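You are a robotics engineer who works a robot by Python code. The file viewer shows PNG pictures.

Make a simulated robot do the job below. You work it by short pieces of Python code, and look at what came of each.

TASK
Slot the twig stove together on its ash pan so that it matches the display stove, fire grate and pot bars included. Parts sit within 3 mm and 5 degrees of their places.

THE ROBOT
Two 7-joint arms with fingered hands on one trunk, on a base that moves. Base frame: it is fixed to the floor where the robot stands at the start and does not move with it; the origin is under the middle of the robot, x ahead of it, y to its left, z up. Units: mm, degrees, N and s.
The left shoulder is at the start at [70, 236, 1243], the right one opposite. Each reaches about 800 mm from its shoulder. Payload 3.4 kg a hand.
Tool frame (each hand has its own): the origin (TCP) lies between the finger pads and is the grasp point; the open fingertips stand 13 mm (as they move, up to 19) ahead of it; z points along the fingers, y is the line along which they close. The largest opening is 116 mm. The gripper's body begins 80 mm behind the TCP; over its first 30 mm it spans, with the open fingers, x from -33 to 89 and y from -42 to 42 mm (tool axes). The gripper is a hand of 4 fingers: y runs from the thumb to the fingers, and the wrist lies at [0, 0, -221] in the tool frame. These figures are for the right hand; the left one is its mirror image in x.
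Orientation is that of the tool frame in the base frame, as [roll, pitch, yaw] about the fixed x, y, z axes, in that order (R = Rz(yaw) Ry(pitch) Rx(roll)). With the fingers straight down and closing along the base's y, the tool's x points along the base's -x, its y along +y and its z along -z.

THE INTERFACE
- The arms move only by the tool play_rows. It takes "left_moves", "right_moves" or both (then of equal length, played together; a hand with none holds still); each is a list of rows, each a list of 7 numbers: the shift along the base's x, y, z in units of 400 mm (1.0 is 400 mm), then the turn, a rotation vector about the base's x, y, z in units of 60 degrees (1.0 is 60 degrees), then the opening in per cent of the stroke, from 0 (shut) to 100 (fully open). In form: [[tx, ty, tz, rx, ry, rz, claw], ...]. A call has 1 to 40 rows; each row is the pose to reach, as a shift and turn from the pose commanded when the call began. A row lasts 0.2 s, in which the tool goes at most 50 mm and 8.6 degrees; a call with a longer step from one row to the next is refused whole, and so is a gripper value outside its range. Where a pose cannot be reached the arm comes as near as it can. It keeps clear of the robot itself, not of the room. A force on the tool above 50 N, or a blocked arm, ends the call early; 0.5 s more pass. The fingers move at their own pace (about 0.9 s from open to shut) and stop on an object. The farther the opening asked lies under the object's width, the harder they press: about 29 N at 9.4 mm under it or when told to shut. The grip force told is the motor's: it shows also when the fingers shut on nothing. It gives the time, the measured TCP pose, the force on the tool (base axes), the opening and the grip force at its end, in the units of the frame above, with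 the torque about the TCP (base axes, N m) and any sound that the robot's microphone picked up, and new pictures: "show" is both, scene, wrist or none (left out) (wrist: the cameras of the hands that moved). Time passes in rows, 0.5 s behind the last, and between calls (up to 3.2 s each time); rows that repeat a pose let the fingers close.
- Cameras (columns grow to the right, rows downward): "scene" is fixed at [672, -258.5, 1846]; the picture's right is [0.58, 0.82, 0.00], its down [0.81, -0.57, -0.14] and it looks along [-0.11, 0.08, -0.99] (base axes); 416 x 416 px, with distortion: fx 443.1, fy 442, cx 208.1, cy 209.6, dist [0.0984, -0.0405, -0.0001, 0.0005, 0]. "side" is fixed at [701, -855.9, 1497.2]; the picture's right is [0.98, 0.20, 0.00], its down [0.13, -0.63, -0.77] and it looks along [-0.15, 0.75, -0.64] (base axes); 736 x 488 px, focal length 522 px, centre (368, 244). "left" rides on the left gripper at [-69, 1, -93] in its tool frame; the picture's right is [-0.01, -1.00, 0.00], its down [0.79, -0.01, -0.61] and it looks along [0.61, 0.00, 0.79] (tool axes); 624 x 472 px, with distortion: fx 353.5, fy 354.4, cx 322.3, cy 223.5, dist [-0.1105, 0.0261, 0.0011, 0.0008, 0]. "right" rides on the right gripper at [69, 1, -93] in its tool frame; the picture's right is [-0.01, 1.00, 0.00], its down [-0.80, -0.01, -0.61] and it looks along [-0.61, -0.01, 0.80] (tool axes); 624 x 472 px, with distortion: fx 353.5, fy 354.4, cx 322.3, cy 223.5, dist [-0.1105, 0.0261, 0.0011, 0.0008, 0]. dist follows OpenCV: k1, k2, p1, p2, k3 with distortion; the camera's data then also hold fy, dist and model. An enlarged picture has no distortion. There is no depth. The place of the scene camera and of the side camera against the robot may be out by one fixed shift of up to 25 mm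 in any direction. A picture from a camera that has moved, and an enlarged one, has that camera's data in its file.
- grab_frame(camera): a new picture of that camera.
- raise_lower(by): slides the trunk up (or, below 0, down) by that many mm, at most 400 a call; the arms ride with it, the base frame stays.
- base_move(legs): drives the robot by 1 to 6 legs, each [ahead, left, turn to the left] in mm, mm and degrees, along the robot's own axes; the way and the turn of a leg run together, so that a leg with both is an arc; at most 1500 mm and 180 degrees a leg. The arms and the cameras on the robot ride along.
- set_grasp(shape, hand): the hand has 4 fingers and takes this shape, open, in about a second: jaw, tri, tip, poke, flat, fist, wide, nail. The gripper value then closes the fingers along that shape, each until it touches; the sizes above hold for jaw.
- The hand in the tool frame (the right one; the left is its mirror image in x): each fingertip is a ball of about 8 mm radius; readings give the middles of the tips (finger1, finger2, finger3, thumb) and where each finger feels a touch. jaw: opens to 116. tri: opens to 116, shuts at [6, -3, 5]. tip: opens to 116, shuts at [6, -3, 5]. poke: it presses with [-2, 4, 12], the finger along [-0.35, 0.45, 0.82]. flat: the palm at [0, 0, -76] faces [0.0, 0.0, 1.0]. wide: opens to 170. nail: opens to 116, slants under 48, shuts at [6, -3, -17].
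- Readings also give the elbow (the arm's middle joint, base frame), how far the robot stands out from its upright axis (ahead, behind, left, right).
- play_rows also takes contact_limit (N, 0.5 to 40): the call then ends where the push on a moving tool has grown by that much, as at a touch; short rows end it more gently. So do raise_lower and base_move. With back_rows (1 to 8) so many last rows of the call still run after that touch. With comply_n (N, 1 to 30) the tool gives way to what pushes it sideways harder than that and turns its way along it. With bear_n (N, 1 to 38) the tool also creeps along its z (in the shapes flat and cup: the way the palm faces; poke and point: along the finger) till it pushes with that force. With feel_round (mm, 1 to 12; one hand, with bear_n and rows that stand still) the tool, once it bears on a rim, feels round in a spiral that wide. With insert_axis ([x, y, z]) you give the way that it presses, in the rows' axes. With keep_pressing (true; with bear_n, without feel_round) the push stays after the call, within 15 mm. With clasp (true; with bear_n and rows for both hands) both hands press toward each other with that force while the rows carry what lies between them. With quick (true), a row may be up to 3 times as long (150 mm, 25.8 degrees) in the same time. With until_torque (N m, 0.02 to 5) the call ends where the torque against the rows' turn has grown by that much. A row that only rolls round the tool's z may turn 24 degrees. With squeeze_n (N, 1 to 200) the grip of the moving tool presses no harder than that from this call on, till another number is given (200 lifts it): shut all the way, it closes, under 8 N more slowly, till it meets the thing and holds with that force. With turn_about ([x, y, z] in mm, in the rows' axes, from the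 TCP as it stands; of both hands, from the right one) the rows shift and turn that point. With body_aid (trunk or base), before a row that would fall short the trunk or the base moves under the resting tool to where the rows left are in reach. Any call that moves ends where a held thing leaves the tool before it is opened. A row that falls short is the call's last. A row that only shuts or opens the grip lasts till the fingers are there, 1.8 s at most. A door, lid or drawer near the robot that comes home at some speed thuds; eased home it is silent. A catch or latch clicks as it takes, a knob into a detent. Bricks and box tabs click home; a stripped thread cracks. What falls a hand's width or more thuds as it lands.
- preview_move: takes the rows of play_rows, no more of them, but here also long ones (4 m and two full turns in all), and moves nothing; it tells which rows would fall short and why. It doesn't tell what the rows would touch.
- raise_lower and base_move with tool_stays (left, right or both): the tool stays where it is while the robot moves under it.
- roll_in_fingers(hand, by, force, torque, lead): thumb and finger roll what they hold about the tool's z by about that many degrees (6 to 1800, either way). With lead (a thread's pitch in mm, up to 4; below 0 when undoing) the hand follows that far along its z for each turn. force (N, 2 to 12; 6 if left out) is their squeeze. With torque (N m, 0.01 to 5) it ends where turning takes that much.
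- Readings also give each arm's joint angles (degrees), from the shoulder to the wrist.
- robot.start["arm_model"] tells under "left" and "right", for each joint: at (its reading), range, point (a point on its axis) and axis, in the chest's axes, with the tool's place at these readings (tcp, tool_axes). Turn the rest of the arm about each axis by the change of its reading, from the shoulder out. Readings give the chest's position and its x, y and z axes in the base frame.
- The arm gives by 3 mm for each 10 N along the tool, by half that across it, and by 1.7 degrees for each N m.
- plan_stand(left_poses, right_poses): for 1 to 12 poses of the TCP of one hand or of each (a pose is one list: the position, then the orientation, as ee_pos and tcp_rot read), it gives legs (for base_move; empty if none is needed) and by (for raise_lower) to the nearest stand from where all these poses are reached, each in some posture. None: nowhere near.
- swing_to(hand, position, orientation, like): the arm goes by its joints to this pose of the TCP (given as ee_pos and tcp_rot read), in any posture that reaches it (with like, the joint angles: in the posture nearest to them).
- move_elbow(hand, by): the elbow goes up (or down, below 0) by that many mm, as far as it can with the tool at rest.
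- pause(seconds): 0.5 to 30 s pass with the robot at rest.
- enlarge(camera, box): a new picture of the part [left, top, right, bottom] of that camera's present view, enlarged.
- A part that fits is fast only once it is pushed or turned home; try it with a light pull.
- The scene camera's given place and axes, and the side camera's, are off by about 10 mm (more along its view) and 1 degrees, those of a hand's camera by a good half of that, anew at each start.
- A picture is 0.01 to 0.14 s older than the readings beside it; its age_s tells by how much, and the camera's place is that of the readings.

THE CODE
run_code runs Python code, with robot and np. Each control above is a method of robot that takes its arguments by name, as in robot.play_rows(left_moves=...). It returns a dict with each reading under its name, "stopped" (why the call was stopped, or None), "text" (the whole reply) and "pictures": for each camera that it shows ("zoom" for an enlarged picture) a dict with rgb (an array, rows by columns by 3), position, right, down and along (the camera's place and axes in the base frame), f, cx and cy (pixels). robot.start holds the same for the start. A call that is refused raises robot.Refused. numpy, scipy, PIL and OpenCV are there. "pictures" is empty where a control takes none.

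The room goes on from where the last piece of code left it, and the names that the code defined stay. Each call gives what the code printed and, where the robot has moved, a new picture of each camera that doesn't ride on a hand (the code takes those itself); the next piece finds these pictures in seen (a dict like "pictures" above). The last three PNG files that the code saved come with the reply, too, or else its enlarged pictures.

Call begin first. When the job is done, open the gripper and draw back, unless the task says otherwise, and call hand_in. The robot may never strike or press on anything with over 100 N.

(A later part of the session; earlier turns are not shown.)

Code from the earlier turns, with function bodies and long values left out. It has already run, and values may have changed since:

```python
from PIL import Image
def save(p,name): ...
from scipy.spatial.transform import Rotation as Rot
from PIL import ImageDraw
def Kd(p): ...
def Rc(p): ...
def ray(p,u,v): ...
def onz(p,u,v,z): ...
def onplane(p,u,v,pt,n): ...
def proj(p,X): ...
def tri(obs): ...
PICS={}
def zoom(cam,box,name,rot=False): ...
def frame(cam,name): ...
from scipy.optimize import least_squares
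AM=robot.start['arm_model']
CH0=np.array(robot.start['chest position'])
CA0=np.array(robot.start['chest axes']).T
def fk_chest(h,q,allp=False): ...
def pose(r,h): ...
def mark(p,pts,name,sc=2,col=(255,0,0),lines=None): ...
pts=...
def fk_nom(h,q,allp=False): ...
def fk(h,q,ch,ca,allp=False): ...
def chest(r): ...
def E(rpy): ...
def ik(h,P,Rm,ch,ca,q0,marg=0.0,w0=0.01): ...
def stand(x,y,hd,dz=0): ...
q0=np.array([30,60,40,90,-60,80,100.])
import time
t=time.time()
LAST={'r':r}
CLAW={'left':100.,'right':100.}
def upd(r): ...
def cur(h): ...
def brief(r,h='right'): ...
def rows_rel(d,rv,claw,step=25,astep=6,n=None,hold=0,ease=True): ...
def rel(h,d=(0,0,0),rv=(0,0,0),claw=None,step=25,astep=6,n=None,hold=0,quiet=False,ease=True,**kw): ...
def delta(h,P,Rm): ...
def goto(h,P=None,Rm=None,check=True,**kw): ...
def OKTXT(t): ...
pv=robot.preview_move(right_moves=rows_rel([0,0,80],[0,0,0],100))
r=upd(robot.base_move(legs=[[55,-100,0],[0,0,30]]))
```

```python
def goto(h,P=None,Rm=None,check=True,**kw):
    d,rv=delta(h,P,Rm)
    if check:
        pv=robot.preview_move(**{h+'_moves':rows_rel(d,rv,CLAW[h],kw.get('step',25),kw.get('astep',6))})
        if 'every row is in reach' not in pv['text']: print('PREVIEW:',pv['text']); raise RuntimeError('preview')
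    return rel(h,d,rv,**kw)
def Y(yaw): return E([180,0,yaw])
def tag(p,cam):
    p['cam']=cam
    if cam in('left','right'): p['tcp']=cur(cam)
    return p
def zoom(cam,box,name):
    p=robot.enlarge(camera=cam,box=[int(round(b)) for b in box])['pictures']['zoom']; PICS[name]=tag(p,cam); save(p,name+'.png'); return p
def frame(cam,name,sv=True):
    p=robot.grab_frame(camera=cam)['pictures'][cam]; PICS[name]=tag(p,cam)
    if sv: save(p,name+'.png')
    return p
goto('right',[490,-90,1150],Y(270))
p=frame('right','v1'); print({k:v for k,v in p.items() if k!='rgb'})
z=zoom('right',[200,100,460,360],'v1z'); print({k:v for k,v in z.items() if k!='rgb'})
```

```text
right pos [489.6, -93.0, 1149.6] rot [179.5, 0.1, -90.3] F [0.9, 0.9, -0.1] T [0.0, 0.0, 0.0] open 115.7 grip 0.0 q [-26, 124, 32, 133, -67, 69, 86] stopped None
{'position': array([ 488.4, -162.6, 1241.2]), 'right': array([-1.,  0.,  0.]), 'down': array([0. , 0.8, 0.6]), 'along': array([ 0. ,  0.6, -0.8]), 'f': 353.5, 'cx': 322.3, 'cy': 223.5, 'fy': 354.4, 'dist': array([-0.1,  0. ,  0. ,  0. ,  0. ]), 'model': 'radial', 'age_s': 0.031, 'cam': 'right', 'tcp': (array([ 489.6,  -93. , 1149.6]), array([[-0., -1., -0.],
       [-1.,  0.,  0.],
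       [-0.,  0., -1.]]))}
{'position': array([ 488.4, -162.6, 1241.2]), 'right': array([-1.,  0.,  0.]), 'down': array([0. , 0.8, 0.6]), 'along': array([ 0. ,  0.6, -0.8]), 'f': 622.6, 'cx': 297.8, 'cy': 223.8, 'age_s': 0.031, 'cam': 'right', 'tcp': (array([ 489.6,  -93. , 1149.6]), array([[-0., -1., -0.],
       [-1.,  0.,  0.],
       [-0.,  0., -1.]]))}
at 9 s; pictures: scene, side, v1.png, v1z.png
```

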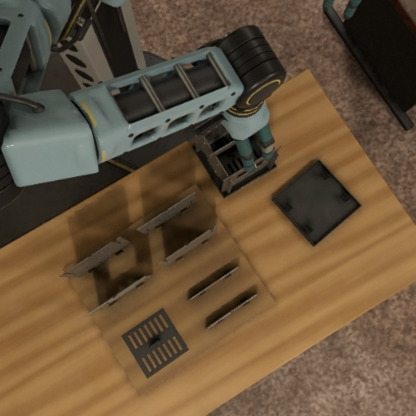

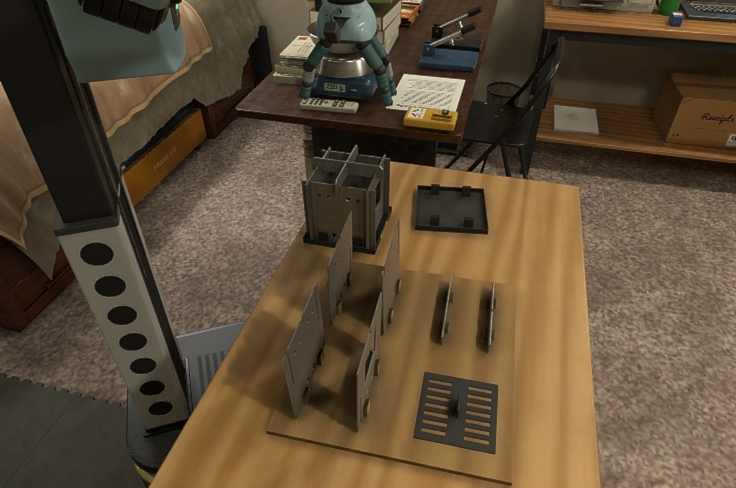

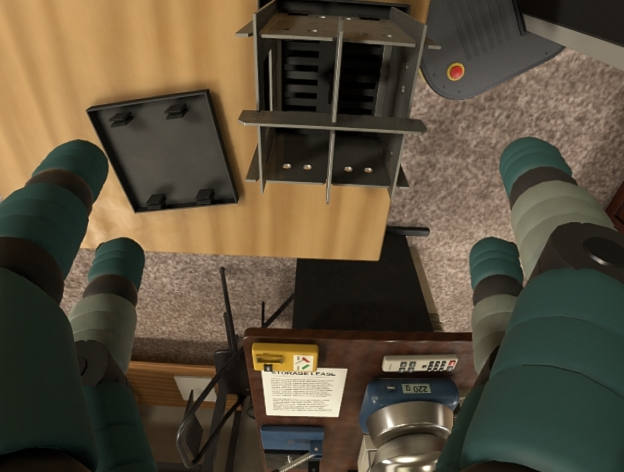

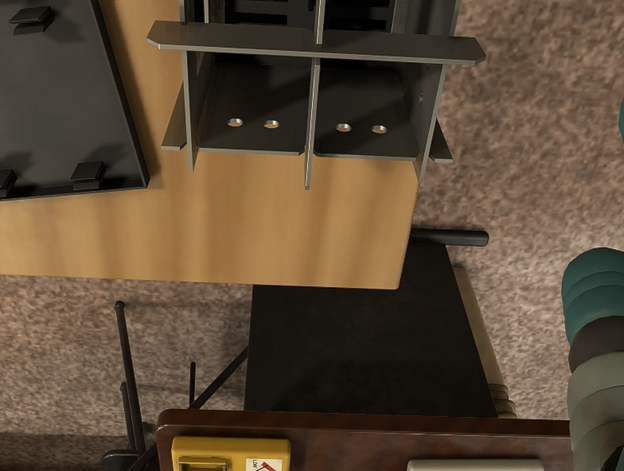

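```python
np.set_printoptions(precision=2,suppress=True)
zoom('right',[225,0,455,210],'v1a'); zoom('right',[75,80,255,220],'v1b'); zoom('right',[270,70,400,170],'v1c')
```

```text
at 9 s; pictures: v1a.png, v1b.png, v1c.png
```

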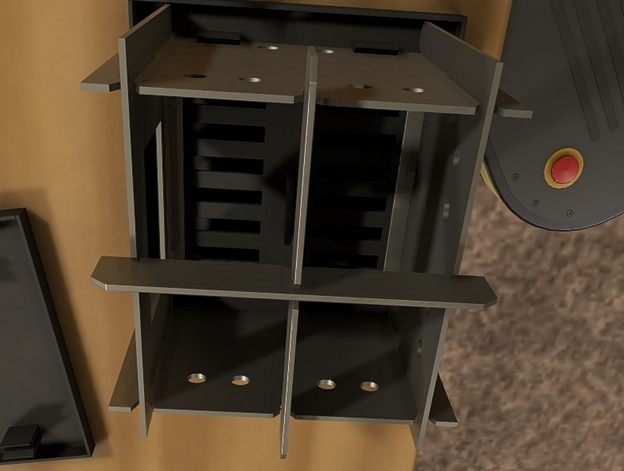

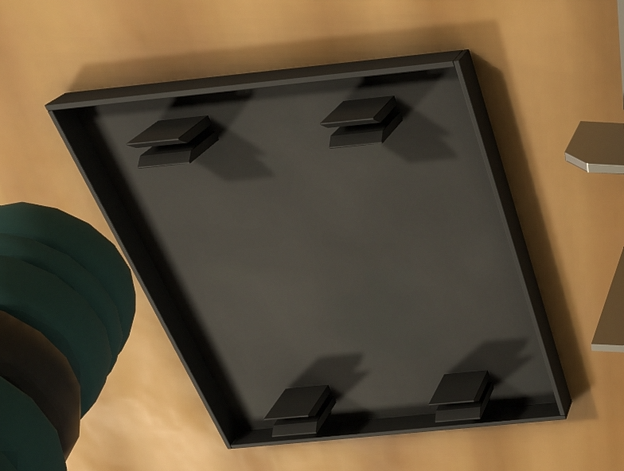

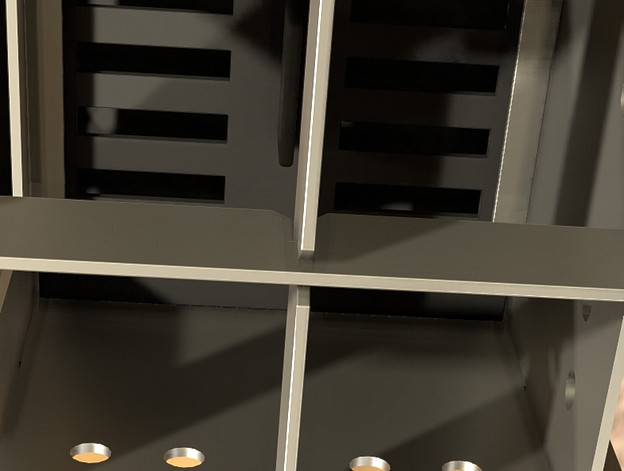

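```python
def zoomat(cam,X,size,name,ref=None):
    p=ref or frame(cam,'_f',False)
    uv=proj(p,X)[0]; dist=np.dot(np.array(X)-p['position'],p['along']); hs=size/2*p['f']/dist
    H,W=p['rgb'].shape[:2]; hw=hs*W/H
    u=np.clip(uv[0],hw,W-hw); v=np.clip(uv[1],hs,H-hs)
    return zoom(cam,[max(0,u-hw),max(0,v-hs),min(W,u+hw),min(H,v+hs)],name)
PAN=np.array([668,25,865.])
goto('right',[668,-110,1090],Y(275))
frame('right','v2'); zoomat('right',PAN,160,'v2a')
zoomat('right',[490,0,930],220,'v2b')
```

```text
right pos [667.9, -109.4, 1088.6] rot [179.9, 0.4, -84.5] F [0.0, -0.2, 0.1] T [-0.01, 0.01, -0.01] open 115.7 grip 0.1 q [-50, 130, 33, 94, -65, 65, 51] stopped None
at 13 s; pictures: scene, side, v2.png, v2a.png, v2b.png
```

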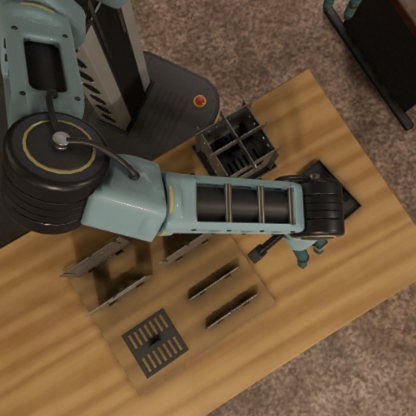

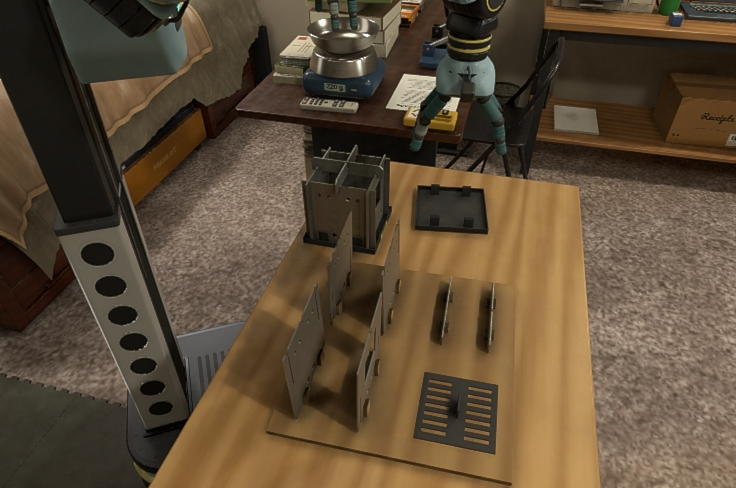

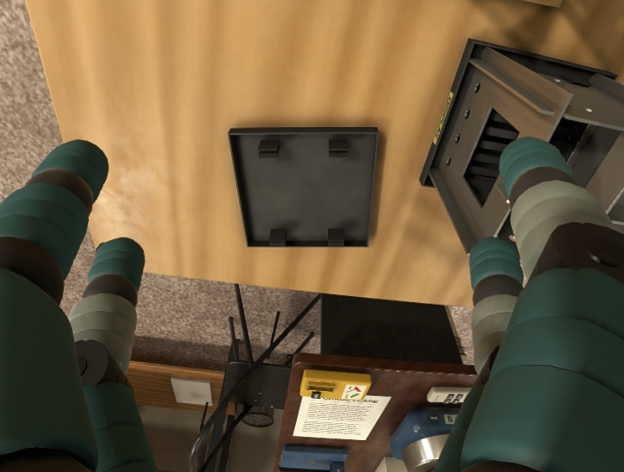

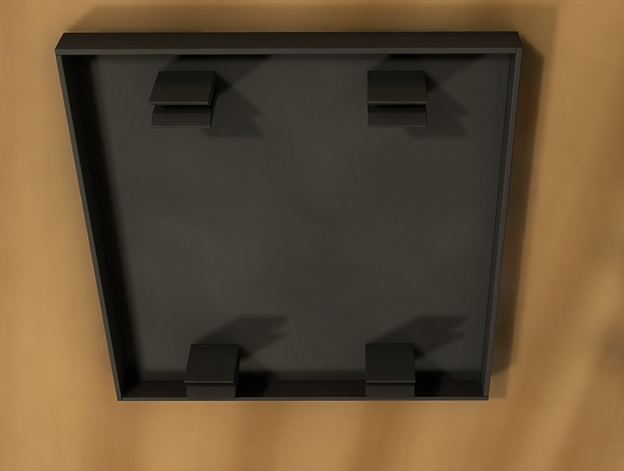

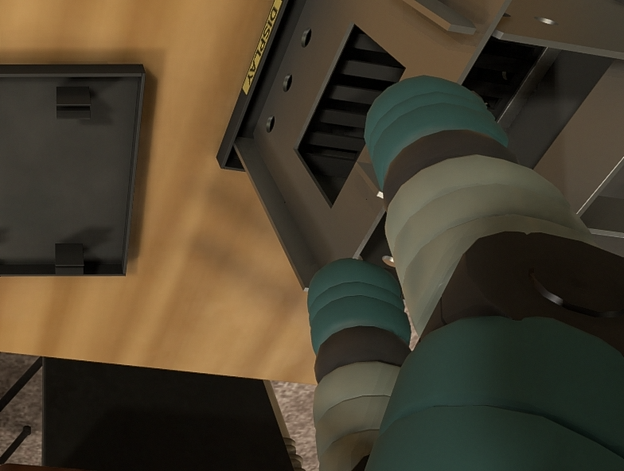

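```python
goto('right',[620,15,1090],Y(185))
frame('right','v3'); zoomat('right',PAN,170,'v3a')
goto('right',[680,-20,1090],Y(275),quiet=True)
goto('right',[700,20,1090],Y(365))
frame('right','v4',False); zoomat('right',PAN,170,'v4a'); 
zoomat('right',[520,0,940],220,'v4b')
```

```text
PREVIEW: right hand would fall short: row 15, 16, 17, 18 (row 15: joint 1, 2 at its end (1 is at the shoulder); short by 6.0 mm and 3.0 degrees; another posture of the arm reaches the last pose; with body_aid the robot looks for a place from which the rows are in reach)
right fingertips at the last pose, as now bent (base frame): [[596.0, 79.0, 1085.0], [634.0, 82.0, 1085.0], [645.0, -49.0, 1086.0], [607.0, -53.0, 1086.0]]
Traceback (most recent call last):
  File "code12", line 1, in <module>
    goto('right',[620,15,1090],Y(185))
    ~~~~^^^^^^^^^^^^^^^^^^^^^^^^^^^^^^
  File "code9", line 5, in goto
    if 'every row is in reach' not in pv['text']: print('PREVIEW:',pv['text']); raise RuntimeError('preview')
                                                                                ^^^^^^^^^^^^^^^^^^^^^^^^^^^^^
RuntimeError: preview
at 13 s; pictures: scene, side
```

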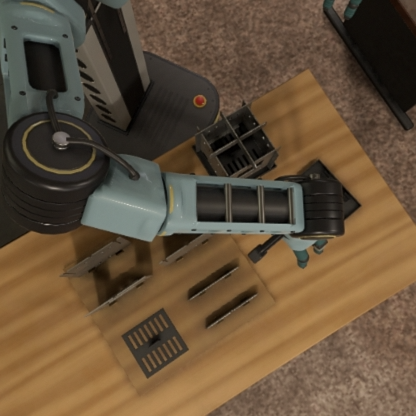

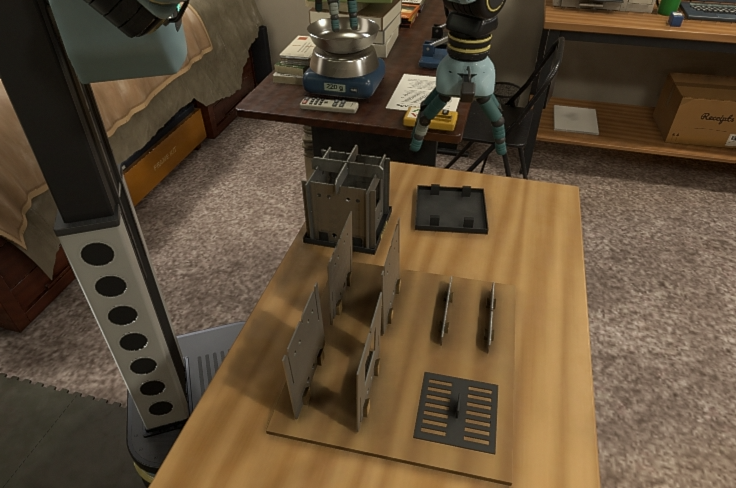

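```python
def manifold(h,P,Rm,ch,ca,n=40,seed=0):
    rng=np.random.default_rng(seed); rg=np.array(AM[h]['range']); out=[]
    for i in range(n):
        q0=rg[:,0]+(rg[:,1]-rg[:,0])*rng.uniform(.1,.9,7)
        q,e=ik(h,np.array(P,float),Rm,ch,ca,q0,marg=2,w0=0.002)
        if e<1:
            el=fk(h,q,ch,ca,True)[2][3]; mg=np.minimum(q-rg[:,0],rg[:,1]-q)
            out.append((round(mg[:6].min()),q.round().astype(int).tolist(),el.round().astype(int).tolist()))
    return sorted(out,key=lambda x:x[1][0])
ch,ca=chest(LAST['r']); print(ch, LAST['r']['right_elbow'])
for P in ([668,25,1030],[565,-440,1030]):
    print(P)
    for o in manifold('right',P,Y(270),ch,ca): print(o)
```

```text
[  74.   -69.6 1326.7] [469.8, -365.2, 1424.9]
[668, 25, 1030]
(2, [48, -21, 24, 73, 147, 111, 14], [389, -62, 1166])
(2, [48, -21, 24, 73, 147, 111, 14], [389, -62, 1166])
(2, [48, -21, 24, 73, 147, 111, 14], [389, -62, 1166])
(8, [52, 23, -36, 73, 44, -107, -124], [486, -210, 1184])
(10, [54, 25, -41, 73, -132, 105, 58], [491, -216, 1192])
(12, [57, 27, -46, 73, -127, 103, 60], [497, -223, 1202])
(13, [57, 27, -46, 73, 53, -102, -120], [498, -223, 1203])
(19, [64, 32, -60, 73, -116, 96, 64], [510, -235, 1230])
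(25, [72, 35, -73, 73, -106, 90, 66], [519, -241, 1258])
(25, [72, 35, -73, 73, 74, -90, -114], [519, -241, 1258])
(31, [80, 36, -86, 73, -97, 84, 67], [525, -242, 1286])
(23, [103, 31, -124, 73, -70, 66, 65], [525, -219, 1364])
(9, [110, 25, -138, 73, -58, 60, 61], [518, -200, 1392])
[565, -440, 1030]
(7, [-59, 53, 62, 110, -107, 93, 17], [266, -501, 1246])
(8, [-58, 52, 61, 110, -108, 93, 17], [266, -500, 1244])
(12, [-54, 51, 60, 110, -110, 96, 16], [266, -496, 1232])
(16, [-50, 49, 59, 110, -112, 98, 15], [266, -491, 1219])
(15, [-47, 48, 58, 110, 66, -100, -166], [267, -487, 1211])
(3, [-29, 39, 55, 110, -128, 112, 6], [277, -449, 1152])
(12, [-8, 135, -56, 110, 151, -30, 170], [397, -396, 1502])
(12, [-8, 135, -56, 110, 151, -30, 170], [397, -396, 1502])
(20, [11, 127, -62, 110, -55, 39, 8], [359, -445, 1476])
(21, [17, 126, -64, 110, -60, 42, 11], [350, -455, 1467])
(24, [25, 123, -68, 110, -66, 46, 14], [338, -469, 1453])
(25, [35, 122, -73, 110, -71, 51, 16], [326, -481, 1436])
(2, [49, 3, 80, 110, -52, -113, 109], [453, -176, 1149])
(4, [52, 3, 82, 110, -54, -111, 107], [459, -169, 1159])
(28, [57, 119, -85, 110, 98, -61, -161], [302, -501, 1394])
(13, [63, 2, 88, 110, 116, 102, -78], [480, -152, 1198])
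(28, [64, 119, -89, 110, -84, 64, 20], [297, -505, 1380])
(16, [66, 2, 90, 110, -67, -99, 100], [486, -148, 1213])
(26, [81, 3, 99, 110, -78, -86, 96], [506, -142, 1277])
(28, [90, 5, 104, 110, -84, -79, 95], [512, -146, 1314])
(28, [91, 5, 104, 110, -85, -78, 95], [513, -147, 1319])
(29, [95, 6, 106, 110, 92, 74, -86], [514, -152, 1338])
(29, [96, 6, 107, 110, 91, 73, -86], [514, -154, 1343])
(32, [104, 9, 111, 110, 85, 65, -85], [514, -167, 1377])
(32, [105, 9, 111, 110, 84, 64, -85], [514, -169, 1382])
(33, [110, 11, 114, 110, 80, 59, -85], [512, -180, 1402])
(27, [126, 19, 120, 110, 63, 44, -78], [494, -229, 1460])
(26, [130, 22, 121, 110, 57, 41, -75], [488, -244, 1472])
(3, [166, 42, 125, 110, 161, -28, 162], [409, -379, 1506])
(2, [166, 42, 125, 110, 162, -28, 161], [409, -378, 1506])
(2, [168, 43, 124, 110, 158, -29, 165], [405, -385, 1505])
at 13 s; pictures: none, as the robot has not moved
```

```python
goto('right',[600,-300,1220],Y(270))
ch,ca=chest(LAST['r'])
qa=np.array(LAST['r']['right_joint angles'])
qb,e=ik('right',np.array([600,-300,1220.]),Y(270),ch,ca,np.array([90,90,-88,100,-90,84,40.]),marg=5,w0=0.05); print(qb,e)
for s in np.linspace(0,1,9): 
    T,A,pts=fk('right',qa+(qb-qa)*s,ch,ca,True); print(T.round(),A[:,2],pts[3].round())
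```

```text
right pos [610.8, -293.0, 1224.1] rot [-178.2, 0.5, -90.5] F [0.2, 0.2, 0.2] T [0.02, -0.02, 0.01] open 115.7 grip 0.2 q [-7, 79, 38, 111, -91, 118, 47] stopped None
[ 98.62  97.62 -76.   111.89 -81.96 109.86  45.73] 0.022476868342830993
[ 610. -294. 1224.] [ 0.03  0.01 -1.  ] [ 403. -468. 1292.]
[ 613. -277. 1228.] [ 0.04 -0.01 -1.  ] [ 413. -463. 1302.]
[ 614. -267. 1233.] [ 0.05 -0.03 -1.  ] [ 418. -460. 1314.]
[ 614. -264. 1237.] [ 0.06 -0.05 -1.  ] [ 419. -460. 1326.]
[ 614. -267. 1240.] [ 0.06 -0.06 -1.  ] [ 416. -462. 1336.]
[ 612. -275. 1240.] [ 0.06 -0.07 -1.  ] [ 409. -466. 1342.]
[ 609. -285. 1237.] [ 0.05 -0.07 -1.  ] [ 400. -472. 1345.]
[ 605. -294. 1230.] [ 0.03 -0.04 -1.  ] [ 390. -478. 1342.]
[ 600. -300. 1220.] [ 0.  0. -1.] [ 381. -484. 1335.]
at 16 s; pictures: scene, side
```

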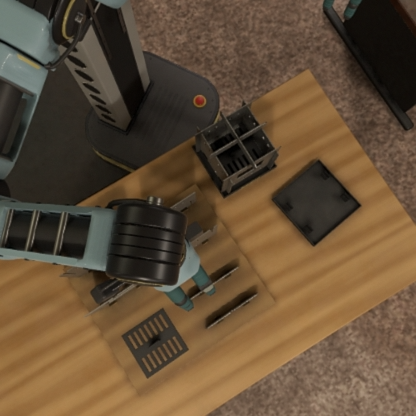

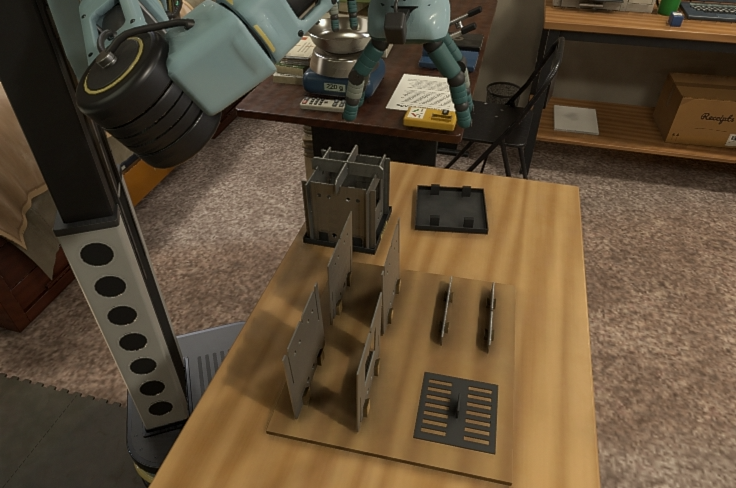

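```python
qb,e=ik('right',np.array([600,-300,1160.]),Y(270),ch,ca,np.array([85,90,-88,100,-90,84,40.]),marg=5,w0=0.05); print(qb,e)
r=upd(robot.swing_to(hand='right',position=[600,-300,1160],orientation=[180,0,-90],like=list(map(float,qb)))); brief(r); print(r['right_elbow'],r['chest position'])
r=upd(robot.pause(seconds=1)); brief(r)
frame('right','v5')
```

```text
[ 90.63 101.24 -79.69 115.5  -84.99  98.49  44.75] 0.020046333564226103
right pos [600.6, -299.8, 1155.1] rot [179.5, -0.7, -90.4] F [-0.3, 1.2, 1.1] T [0.0, 0.0, 0.0] open 115.7 grip 0.1 q [-43, 76, 55, 116, -94, 104, 45] stopped None
[353.0, -512.9, 1300.8] [72.9, -70.5, 1350.5]
right pos [601.5, -299.7, 1160.1] rot [180.0, -0.3, -90.2] F [0.03, -0.06, 0.14] T [0.0, 0.01, -0.01] open 115.7 grip 0.1 q [-43, 76, 56, 116, -94, 104, 45] stopped None
at 19 s; pictures: scene, side, v5.png
```

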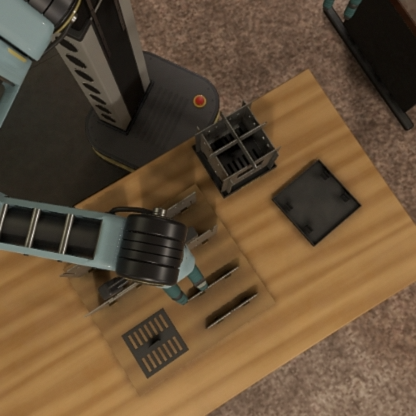

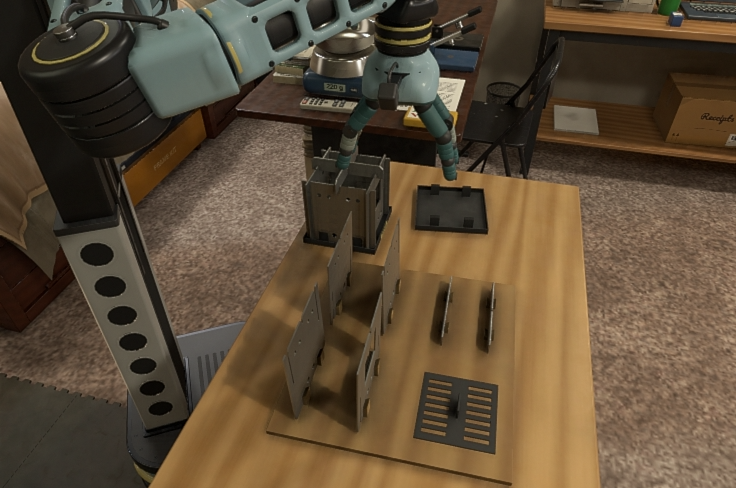

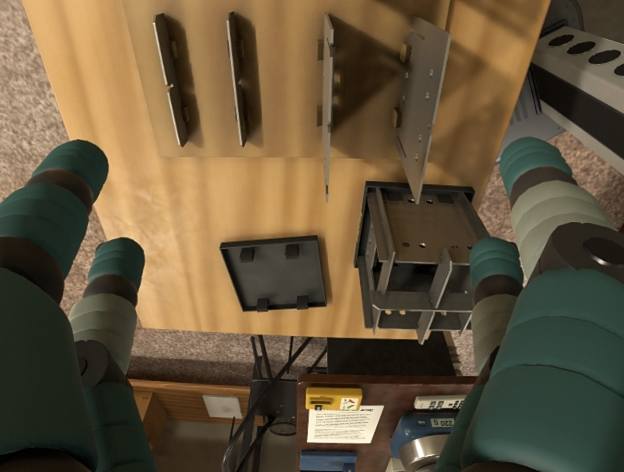

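```python
zoom('right',[130,0,290,170],'v5a'); zoom('right',[290,0,480,215],'v5b')
ch,ca=chest(LAST['r'])
qb,e=ik('right',np.array([660,-20,1160.]),Y(270),ch,ca,np.array([85,40,-88,75,-95,90,60.]),marg=5,w0=0.05); print(qb,e)
qa=np.array(LAST['r']['right_joint angles'])
for s in np.linspace(0,1,9): 
    T,A,pts=fk('right',qa+(qb-qa)*s,ch,ca,True); print(T.round(),A[:,2],pts[3].round())
```

```text
[ 90.46  46.68 -83.69  85.11 -90.49  95.21  68.45] 0.01967300909054326
[ 601. -300. 1160.] [-0.   -0.01 -1.  ] [ 371. -484. 1311.]
[ 603. -281. 1135.] [-0.06  0.11 -0.99] [ 376. -476. 1284.]
[ 607. -244. 1114.] [-0.12  0.21 -0.97] [ 390. -459. 1260.]
[ 610. -195. 1101.] [-0.18  0.27 -0.95] [ 412. -435. 1243.]
[ 613. -141. 1097.] [-0.22  0.3  -0.93] [ 439. -406. 1238.]
[ 615.  -91. 1102.] [-0.24  0.28 -0.93] [ 468. -373. 1246.]
[ 620.  -50. 1114.] [-0.21  0.21 -0.95] [ 494. -341. 1270.]
[ 634.  -26. 1133.] [-0.13  0.12 -0.98] [ 513. -313. 1307.]
[ 660.  -20. 1160.] [-0. -0. -1.] [ 522. -291. 1354.]
at 19 s; pictures: v5a.png, v5b.png
```

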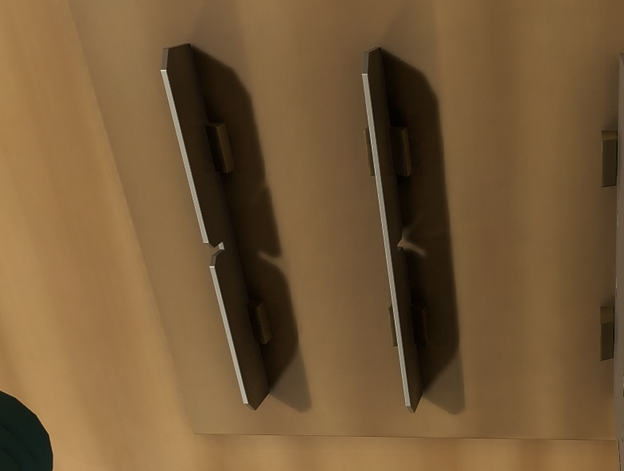

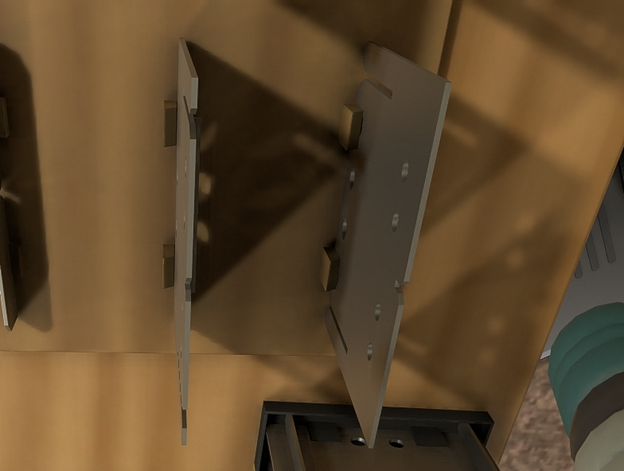

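```python
r=upd(robot.raise_lower(by=60)); brief(r)
ch,ca=chest(LAST['r']); print(ch)
qb,e=ik('right',np.array([660,-20,1150.]),Y(270),ch,ca,np.array([80,40,-88,75,-95,80,60.]),marg=5,w0=0.05); print(qb,e)
qa=np.array(LAST['r']['right_joint angles'])
for s in np.linspace(0,1,9): 
    T,A,pts=fk('right',qa+(qb-qa)*s,ch,ca,True); print(T.round(),A[:,2],pts[3].round())
r=upd(robot.swing_to(hand='right',position=[660,-20,1150],orientation=[180,0,-90],like=list(map(float,qb)))); print(r['text'])
```

```text
right pos [599.9, -300.9, 1220.6] rot [180.0, -0.3, -90.3] F [0.0, 0.0, -0.5] T [0.01, -0.02, 0.03] open 115.7 grip 0.2 q [-41, 75, 55, 116, -95, 105, 44] stopped None
[  74.1  -69.7 1407. ]
[ 84.56  46.89 -86.98  85.46 -93.88  87.32  68.56] 0.020666584306740395
[ 602. -300. 1218.] [-0.   -0.01 -1.  ] [ 371. -484. 1365.]
[ 605. -279. 1187.] [-0.06  0.1  -0.99] [ 377. -475. 1338.]
[ 607. -242. 1160.] [-0.12  0.2  -0.97] [ 390. -458. 1314.]
[ 610. -192. 1139.] [-0.17  0.26 -0.95] [ 411. -435. 1297.]
[ 610. -138. 1128.] [-0.22  0.29 -0.93] [ 436. -407. 1290.]
[ 611.  -87. 1124.] [-0.23  0.27 -0.93] [ 464. -375. 1295.]
[ 615.  -48. 1126.] [-0.21  0.21 -0.96] [ 490. -344. 1314.]
[ 630.  -24. 1133.] [-0.13  0.11 -0.98] [ 510. -315. 1346.]
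[ 660.  -20. 1150.] [-0. -0. -1.] [ 523. -292. 1388.]
clock: 24.5
left_ee_pos: [393.6, 213.9, 1229.1]
left_tcp_rot: [179.7, 0.4, -150.1]
left_wrist_force: [0.2, 0.1, -0.3]
left_torque: [-0.01, 0.02, -0.02]
left_opening: 115.9
left_grip_force: 0.1
left_shape: jaw
left_fingertips: [[-18.7, 66.5, 4.9], [19.2, 66.0, 4.4], [19.2, -65.6, 5.2], [-18.9, -65.3, 5.5]]
left_joint angles: [96.0, 34.9, -86.7, 109.8, -85.1, 95.2, -15.0]
left_elbow: [139.3, 373.9, 1429.9]
right_ee_pos: [661.7, -21.5, 1149.1]
right_tcp_rot: [179.9, -0.2, -90.1]
right_wrist_force: [0.1, 0.7, -0.4]
right_torque: [0.01, -0.04, 0.01]
right_opening: 115.7
right_grip_force: 0.2
right_shape: jaw
right_fingertips: [[18.8, 66.2, 5.9], [-18.3, 65.8, 5.2], [-18.5, -66.3, 4.7], [19.0, -65.7, 4.9]]
right_joint angles: [79.4, 46.8, -79.6, 85.5, -97.7, 90.8, 68.0]
right_elbow: [503.8, -320.6, 1372.3]
trunk travel left (down, up): [-914.0, 26.0]
robot x, y, heading: [54.0, -100.8, 30.3]
stands out: [643.0, 262.0, 447.0, 468.0]
chest position: [75.4, -69.1, 1406.8]
chest axes: [[0.8655, 0.5003, -0.0239], [-0.5006, 0.8656, -0.0125], [0.0144, 0.0227, 0.9996]]
at 24 s; pictures: scene, side
```

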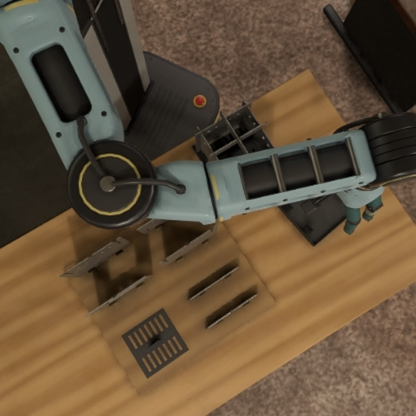

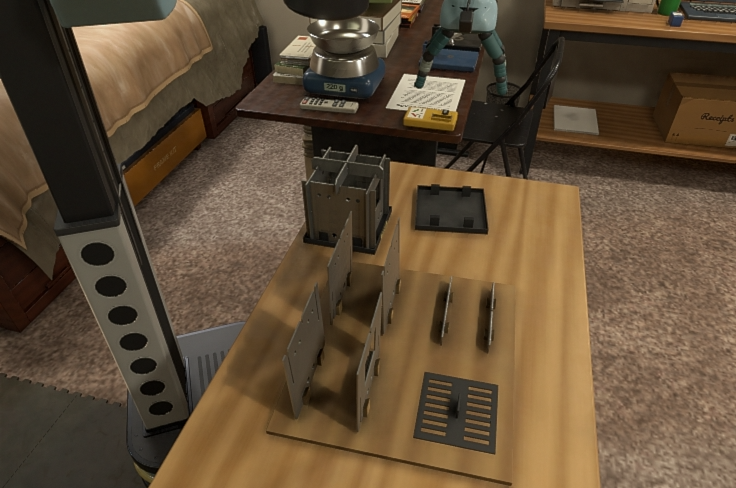

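```python
def settle(s=0.8,h='right',quiet=False):
    r=upd(robot.pause(seconds=s))
    if not quiet: brief(r,h)
    return r
r=upd(robot.raise_lower(by=-60))
goto('right',[620,15,1090],Y(185)); settle()
frame('right','v3',False); zoomat('right',PAN,170,'v3a')
goto('right',[680,-20,1090],Y(275),quiet=True)
goto('right',[700,20,1090],Y(365)); settle()
frame('right','v4',False); zoomat('right',PAN,170,'v4a'); 
zoomat('right',[520,0,940],220,'v4b')
```

```text
right pos [618.1, 16.0, 1090.1] rot [179.8, 0.3, -174.7] F [-1.2, 0.1, 0.5] T [-0.05, -0.03, 0.01] open 115.7 grip 0.0 q [75, 42, -75, 91, -102, 93, 161] stopped None
right pos [618.1, 15.6, 1090.5] rot [179.8, 0.3, -174.7] F [0.44, 0.03, -0.17] T [0.02, 0.02, 0.0] open 115.7 grip 0.1 q [75, 42, -75, 91, -102, 93, 161] stopped None
right pos [700.4, 18.6, 1091.4] rot [179.7, 0.1, 5.0] F [-1.0, -0.6, -0.2] T [0.0, -0.01, -0.02] open 115.7 grip 0.2 q [82, 34, -81, 65, -98, 90, -35] stopped None
right pos [699.9, 18.8, 1091.1] rot [179.7, 0.1, 4.9] F [0.01, 0.08, -0.01] T [-0.01, -0.01, 0.01] open 115.7 grip 0.0 q [82, 34, -81, 65, -98, 90, -35] stopped None
at 40 s; pictures: scene, side, v3a.png, v4a.png, v4b.png
```

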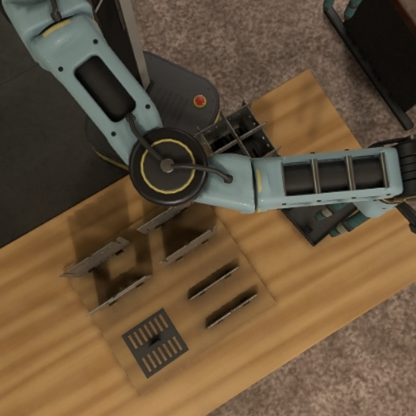

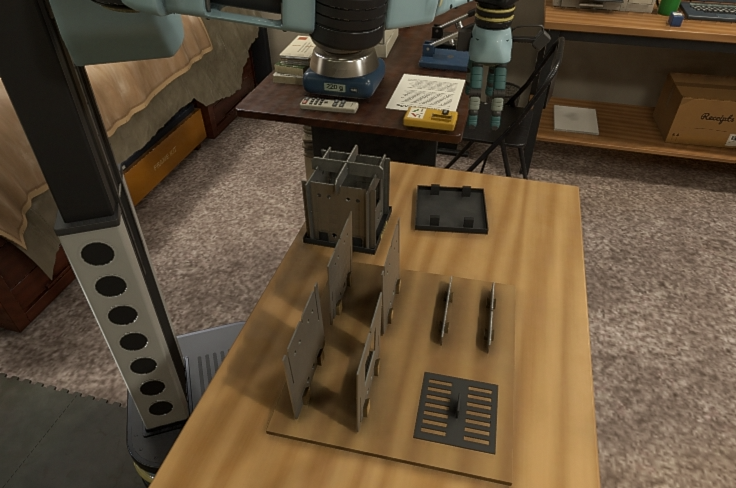

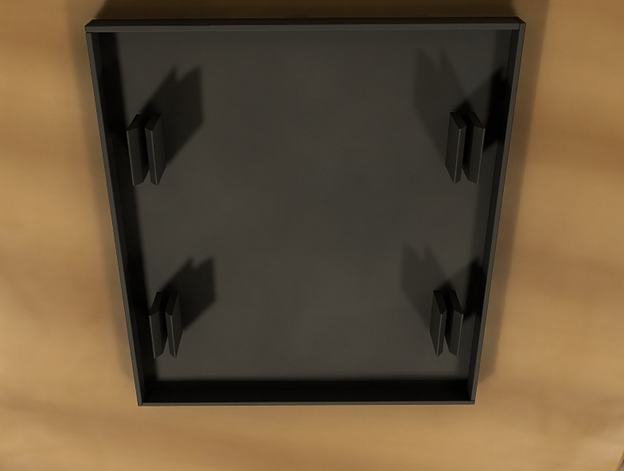

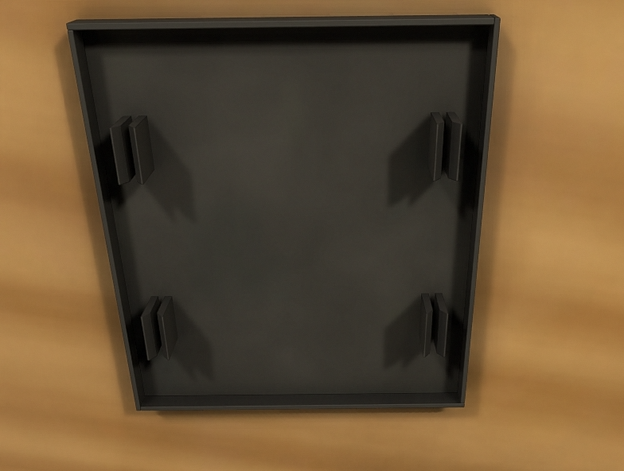

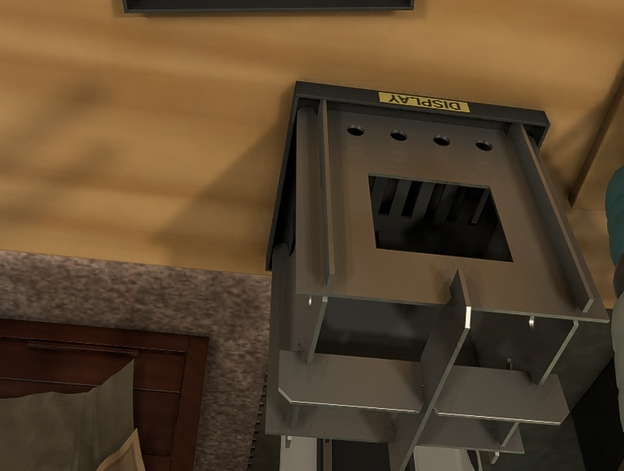

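```python
HE={'right':np.zeros(6),'left':np.zeros(6),'scene':np.zeros(6),'side':np.zeros(6)}
def corr(p,he=None,extra=None):
    he=HE[p['cam']] if he is None else he
    if extra is not None: he=he+extra
    R=Rc(p); q=dict(p); q['position']=np.array(p['position'])+R.T@he[:3]
    R2=Rot.from_rotvec(np.radians(he[3:])).as_matrix()@R
    q['right'],q['down'],q['along']=R2; return q
def C(n): return corr(PICS[n])
OBS=[]
def ob(pic,**kw):
    for k,v in kw.items():
        OBS[:]=[o for o in OBS if not(o[0]==pic and o[1]==k)]
        OBS.append((pic,k,np.array(v,float)))
ob('v2a',pB=(55.5,48),pA=(522.5,47),pC=(117.5,401),pD=(488.5,400))
ob('v3a',pA=(85,26),pD=(525.5,24),pB=(138,405),pC=(475,403))
ob('v4a',pC=(67,24.5),pB=(500,18),pD=(136,410),pA=(464.5,406))
ob('v1b',pB=(45.5,105),pA=(457,59),pC=(229,448),pD=(567,418))
PT={}
def posekey(n):
    p=PICS[n]; return (p['cam'],)+tuple(np.round(p['position'],1))
def BA(verbose=True):
    names=sorted({o[1] for o in OBS}); names=[n for n in names if len({posekey(o[0]) for o in OBS if o[1]==n})>=2]
    obs=[o for o in OBS if o[1] in names]
    cams=sorted({PICS[o[0]]['cam'] for o in obs}); pk=sorted({posekey(o[0]) for o in obs if PICS[o[0]]['cam'] in('left','right')})
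    X0=[tri([(C(o[0]),*o[2]) for o in obs if o[1]==n])[0] for n in names]
    x0=np.r_[np.concatenate([HE[c] for c in cams]),np.zeros(6*len(pk)),np.ravel(X0)]
    nc=6*len(cams); npk=6*len(pk); pics=sorted({o[0] for o in obs})
    grp={pn:([names.index(o[1]) for o in obs if o[0]==pn],np.array([o[2] for o in obs if o[0]==pn])) for pn in pics}
    def f(x,det=False):
        X=x[nc+npk:].reshape(-1,3); res=[]; dd={}
        for pn in pics:
            p=PICS[pn]; he=x[6*cams.index(p['cam']):][:6]; k=posekey(pn)
            ex=x[nc+6*pk.index(k):][:6] if k in pk else None
            idx,uv=grp[pn]; e=proj(corr(p,he,ex),X[idx])-uv; res.append(e.ravel()/1.0); dd[pn]=e
        for i,c in enumerate(cams): res.append(x[6*i:6*i+6]/(np.array([5,5,5,.6,.6,.6]) if c in('left','right') else np.array([25,25,25,1.5,1.5,1.5])))
        res.append((x[nc:nc+npk].reshape(-1,6)/np.array([.35,.35,.35,.07,.07,.07])).ravel())
        return dd if det else np.concatenate(res)
    s=least_squares(f,x0,loss='soft_l1',f_scale=2.0); x=s.x
    cov=np.linalg.pinv(s.jac.T@s.jac); sd=np.sqrt(np.diag(cov))
    for i,c in enumerate(cams): HE[c]=x[6*i:6*i+6].copy(); print(c,HE[c],'sd',sd[6*i:6*i+6])
    for i,n in enumerate(names): PT[n]=x[nc+npk+3*i:][:3].copy()
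    if verbose:
        for i,n in enumerate(names): print(n,PT[n],sd[nc+npk+3*i:][:3])
        for pn,e in f(x,True).items(): print(pn,'rms',np.sqrt((e**2).mean()).round(2),'max',np.abs(e).max().round(1),names[grp[pn][0][int(np.abs(e).max(1).argmax())]])
        for i,k in enumerate(pk): print(np.array(k[1:]),x[nc+6*i:][:6])
BA()
for a,b in('AB','BC','CD','DA'): d=PT['p'+b]-PT['p'+a]; print(np.linalg.norm(d),np.degrees(np.arctan2(d[1],d[0])))
```

```text
right [ 4.62  3.19  2.39 -0.1  -0.2   0.28] sd [1.26 3.4  4.24 0.22 0.21 0.21]
pA [604.2  -49.68 869.99] [0.43 0.46 5.51]
pB [744.91 -36.13 869.49] [0.61 0.58 5.55]
pC [731.45 105.16 869.68] [0.69 0.81 5.65]
pD [590.54  91.81 869.74] [0.61 0.64 5.61]
v1b rms 0.45 max 0.8 pD
v2a rms 0.37 max 0.5 pD
v3a rms 0.57 max 0.8 pA
v4a rms 0.41 max 0.9 pD
[ 488.4 -162.6 1241.2] [-0.02  0.06  0.02  0.02  0.02 -0.02]
[ 548.9    9.8 1181.8] [ 0.07 -0.01 -0.02 -0.01 -0.03  0.01]
[ 673.1 -178.9 1179.2] [-0.07 -0.08 -0.06 -0.02  0.01  0.  ]
[ 769.3   24.8 1183.2] [ 0.03  0.04  0.07  0.01 -0.01  0.01]
141.36168027406688 5.500330852796896
141.93339881228752 95.44090185707245
141.54247201914143 -174.5885509033905
142.1529883736558 -84.48584371758898
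at 40 s; pictures: none, as the robot has not moved
```

```python
goto('right',[720,-240,1070],Y(360)); settle()
frame('right','v6'); zoomat('right',[590,-245,930],190,'v6a')
goto('right',[720,-440,1070],Y(360)); settle()
frame('right','v7',False); zoomat('right',[585,-440,930],190,'v7a')
```

```text
right pos [720.6, -239.0, 1072.4] rot [-179.7, 0.0, 0.4] F [0.3, 0.4, 0.1] T [-0.01, 0.0, 0.01] open 115.7 grip 0.1 q [74, 73, -79, 83, -93, 83, -51] stopped None
right pos [720.7, -238.8, 1072.5] rot [-179.7, 0.0, 0.4] F [0.16, -0.01, 0.11] T [0.01, -0.04, -0.01] open 115.7 grip 0.0 q [74, 73, -79, 83, -93, 83, -51] stopped None
right pos [720.6, -439.8, 1068.9] rot [-180.0, -0.1, -0.2] F [0.6, 0.4, -0.3] T [0.01, 0.06, 0.02] open 115.7 grip 0.1 q [67, 88, -78, 68, -85, 79, -81] stopped None
right pos [720.7, -439.6, 1068.8] rot [-180.0, -0.1, -0.2] F [-0.12, 0.05, 0.37] T [0.0, -0.02, -0.01] open 115.7 grip 0.1 q [67, 88, -78, 68, -85, 79, -81] stopped None
at 49 s; pictures: scene, side, v6.png, v6a.png, v7a.png
```

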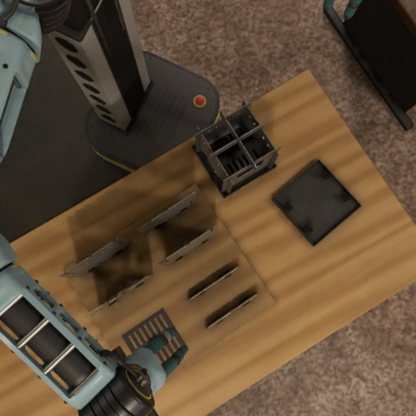

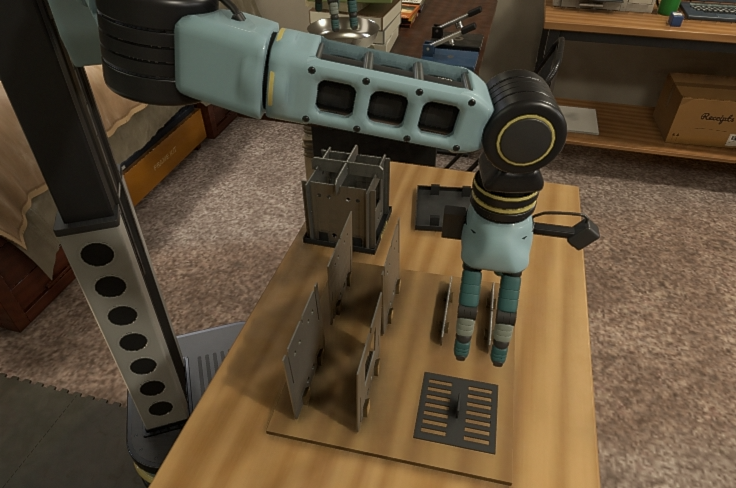

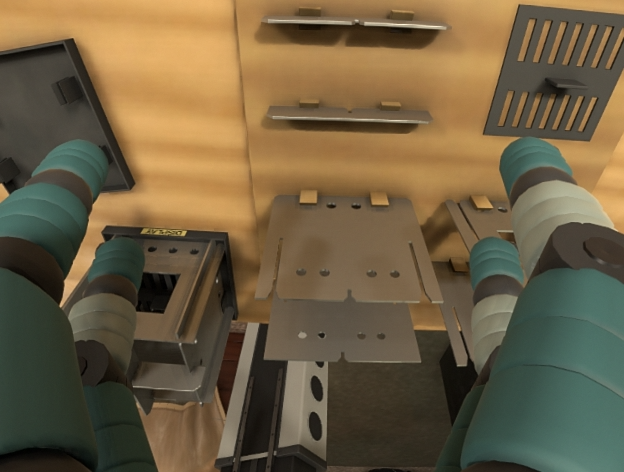

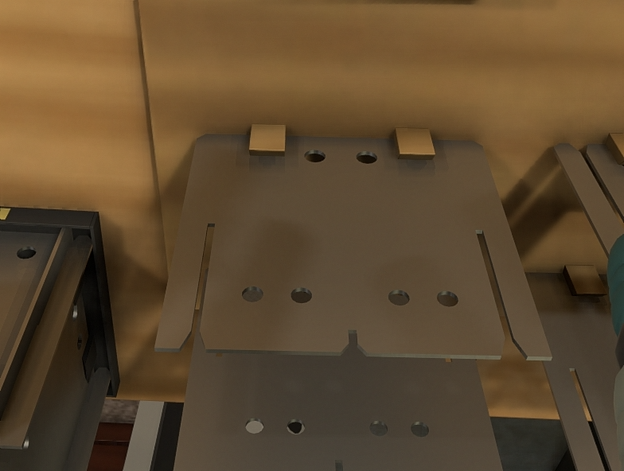

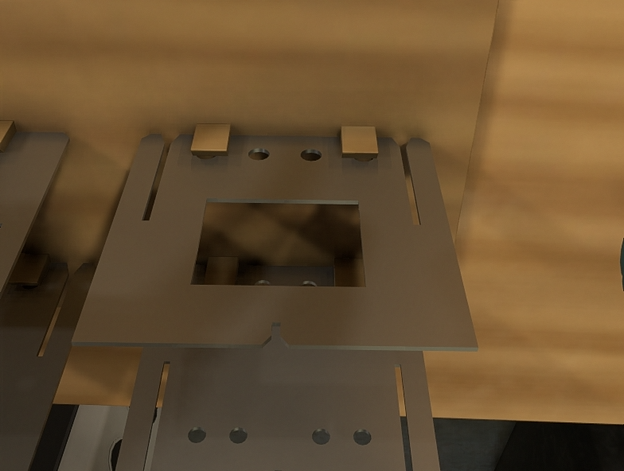

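```python
zoomat('right',[715,-437,870],150,'v7b'); zoomat('right',[485,-440,960],170,'v7c')
goto('right',[660,-470,1080],Y(270)); settle()
frame('right','v8')
```

```text
right pos [658.8, -471.6, 1079.5] rot [-179.7, -0.3, -90.3] F [-0.1, 0.0, -0.3] T [0.0, 0.02, -0.01] open 115.7 grip 0.1 q [66, 104, -80, 84, -82, 76, 10] stopped None
right pos [658.8, -471.2, 1079.4] rot [-179.7, -0.3, -90.3] F [-0.05, -0.21, -0.17] T [0.0, 0.01, 0.02] open 115.7 grip 0.1 q [66, 104, -80, 84, -82, 76, 10] stopped None
at 54 s; pictures: scene, side, v7b.png, v7c.png, v8.png
```

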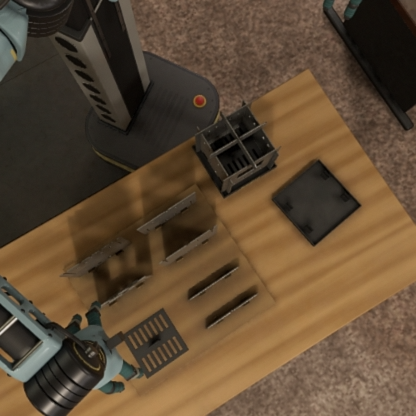

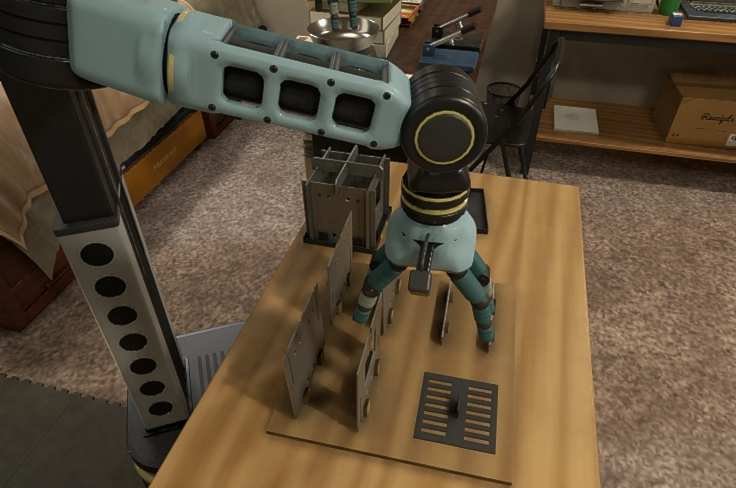

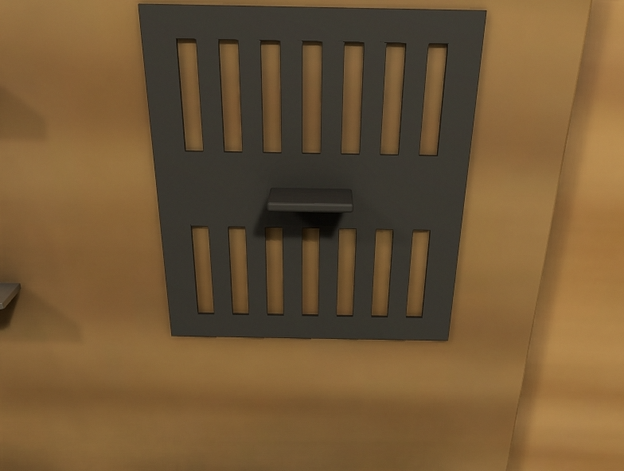

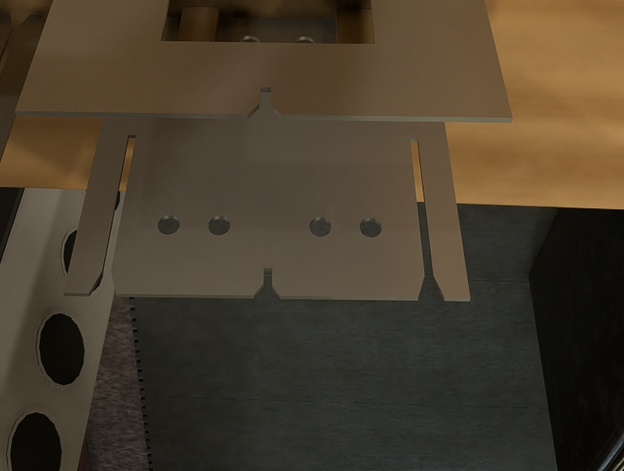

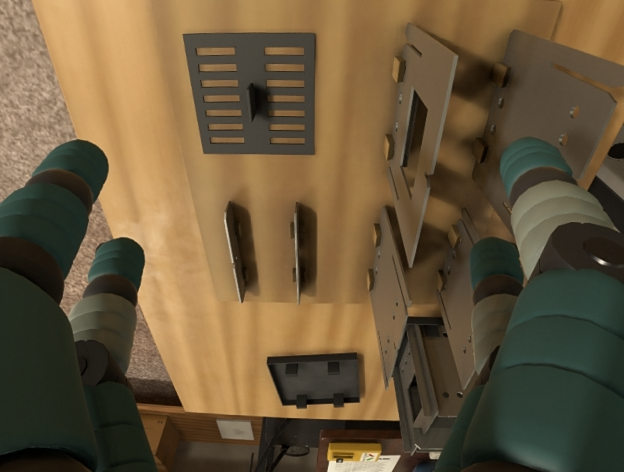

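```python
zoom('right',[160,20,340,165],'v8a'); zoom('right',[300,15,560,275],'v8b')
goto('right',[535,-520,1090],Y(270)); settle()
frame('right','v9',False); zoomat('right',[535,-440,930],230,'v9a'); zoomat('right',[535,-245,930],220,'v9b')
```

```text
right pos [535.3, -517.8, 1089.2] rot [179.9, 0.1, -89.8] F [-0.8, -0.1, -0.7] T [-0.01, 0.0, 0.01] open 115.7 grip 0.1 q [68, 129, -90, 104, -79, 70, 3] stopped None
right pos [534.2, -519.2, 1090.3] rot [179.9, 0.0, -89.8] F [0.14, -0.23, 0.14] T [0.01, -0.01, -0.02] open 115.7 grip 0.0 q [68, 129, -90, 104, -79, 70, 3] stopped None
at 57 s; pictures: scene, side, v8b.png, v9a.png, v9b.png
```

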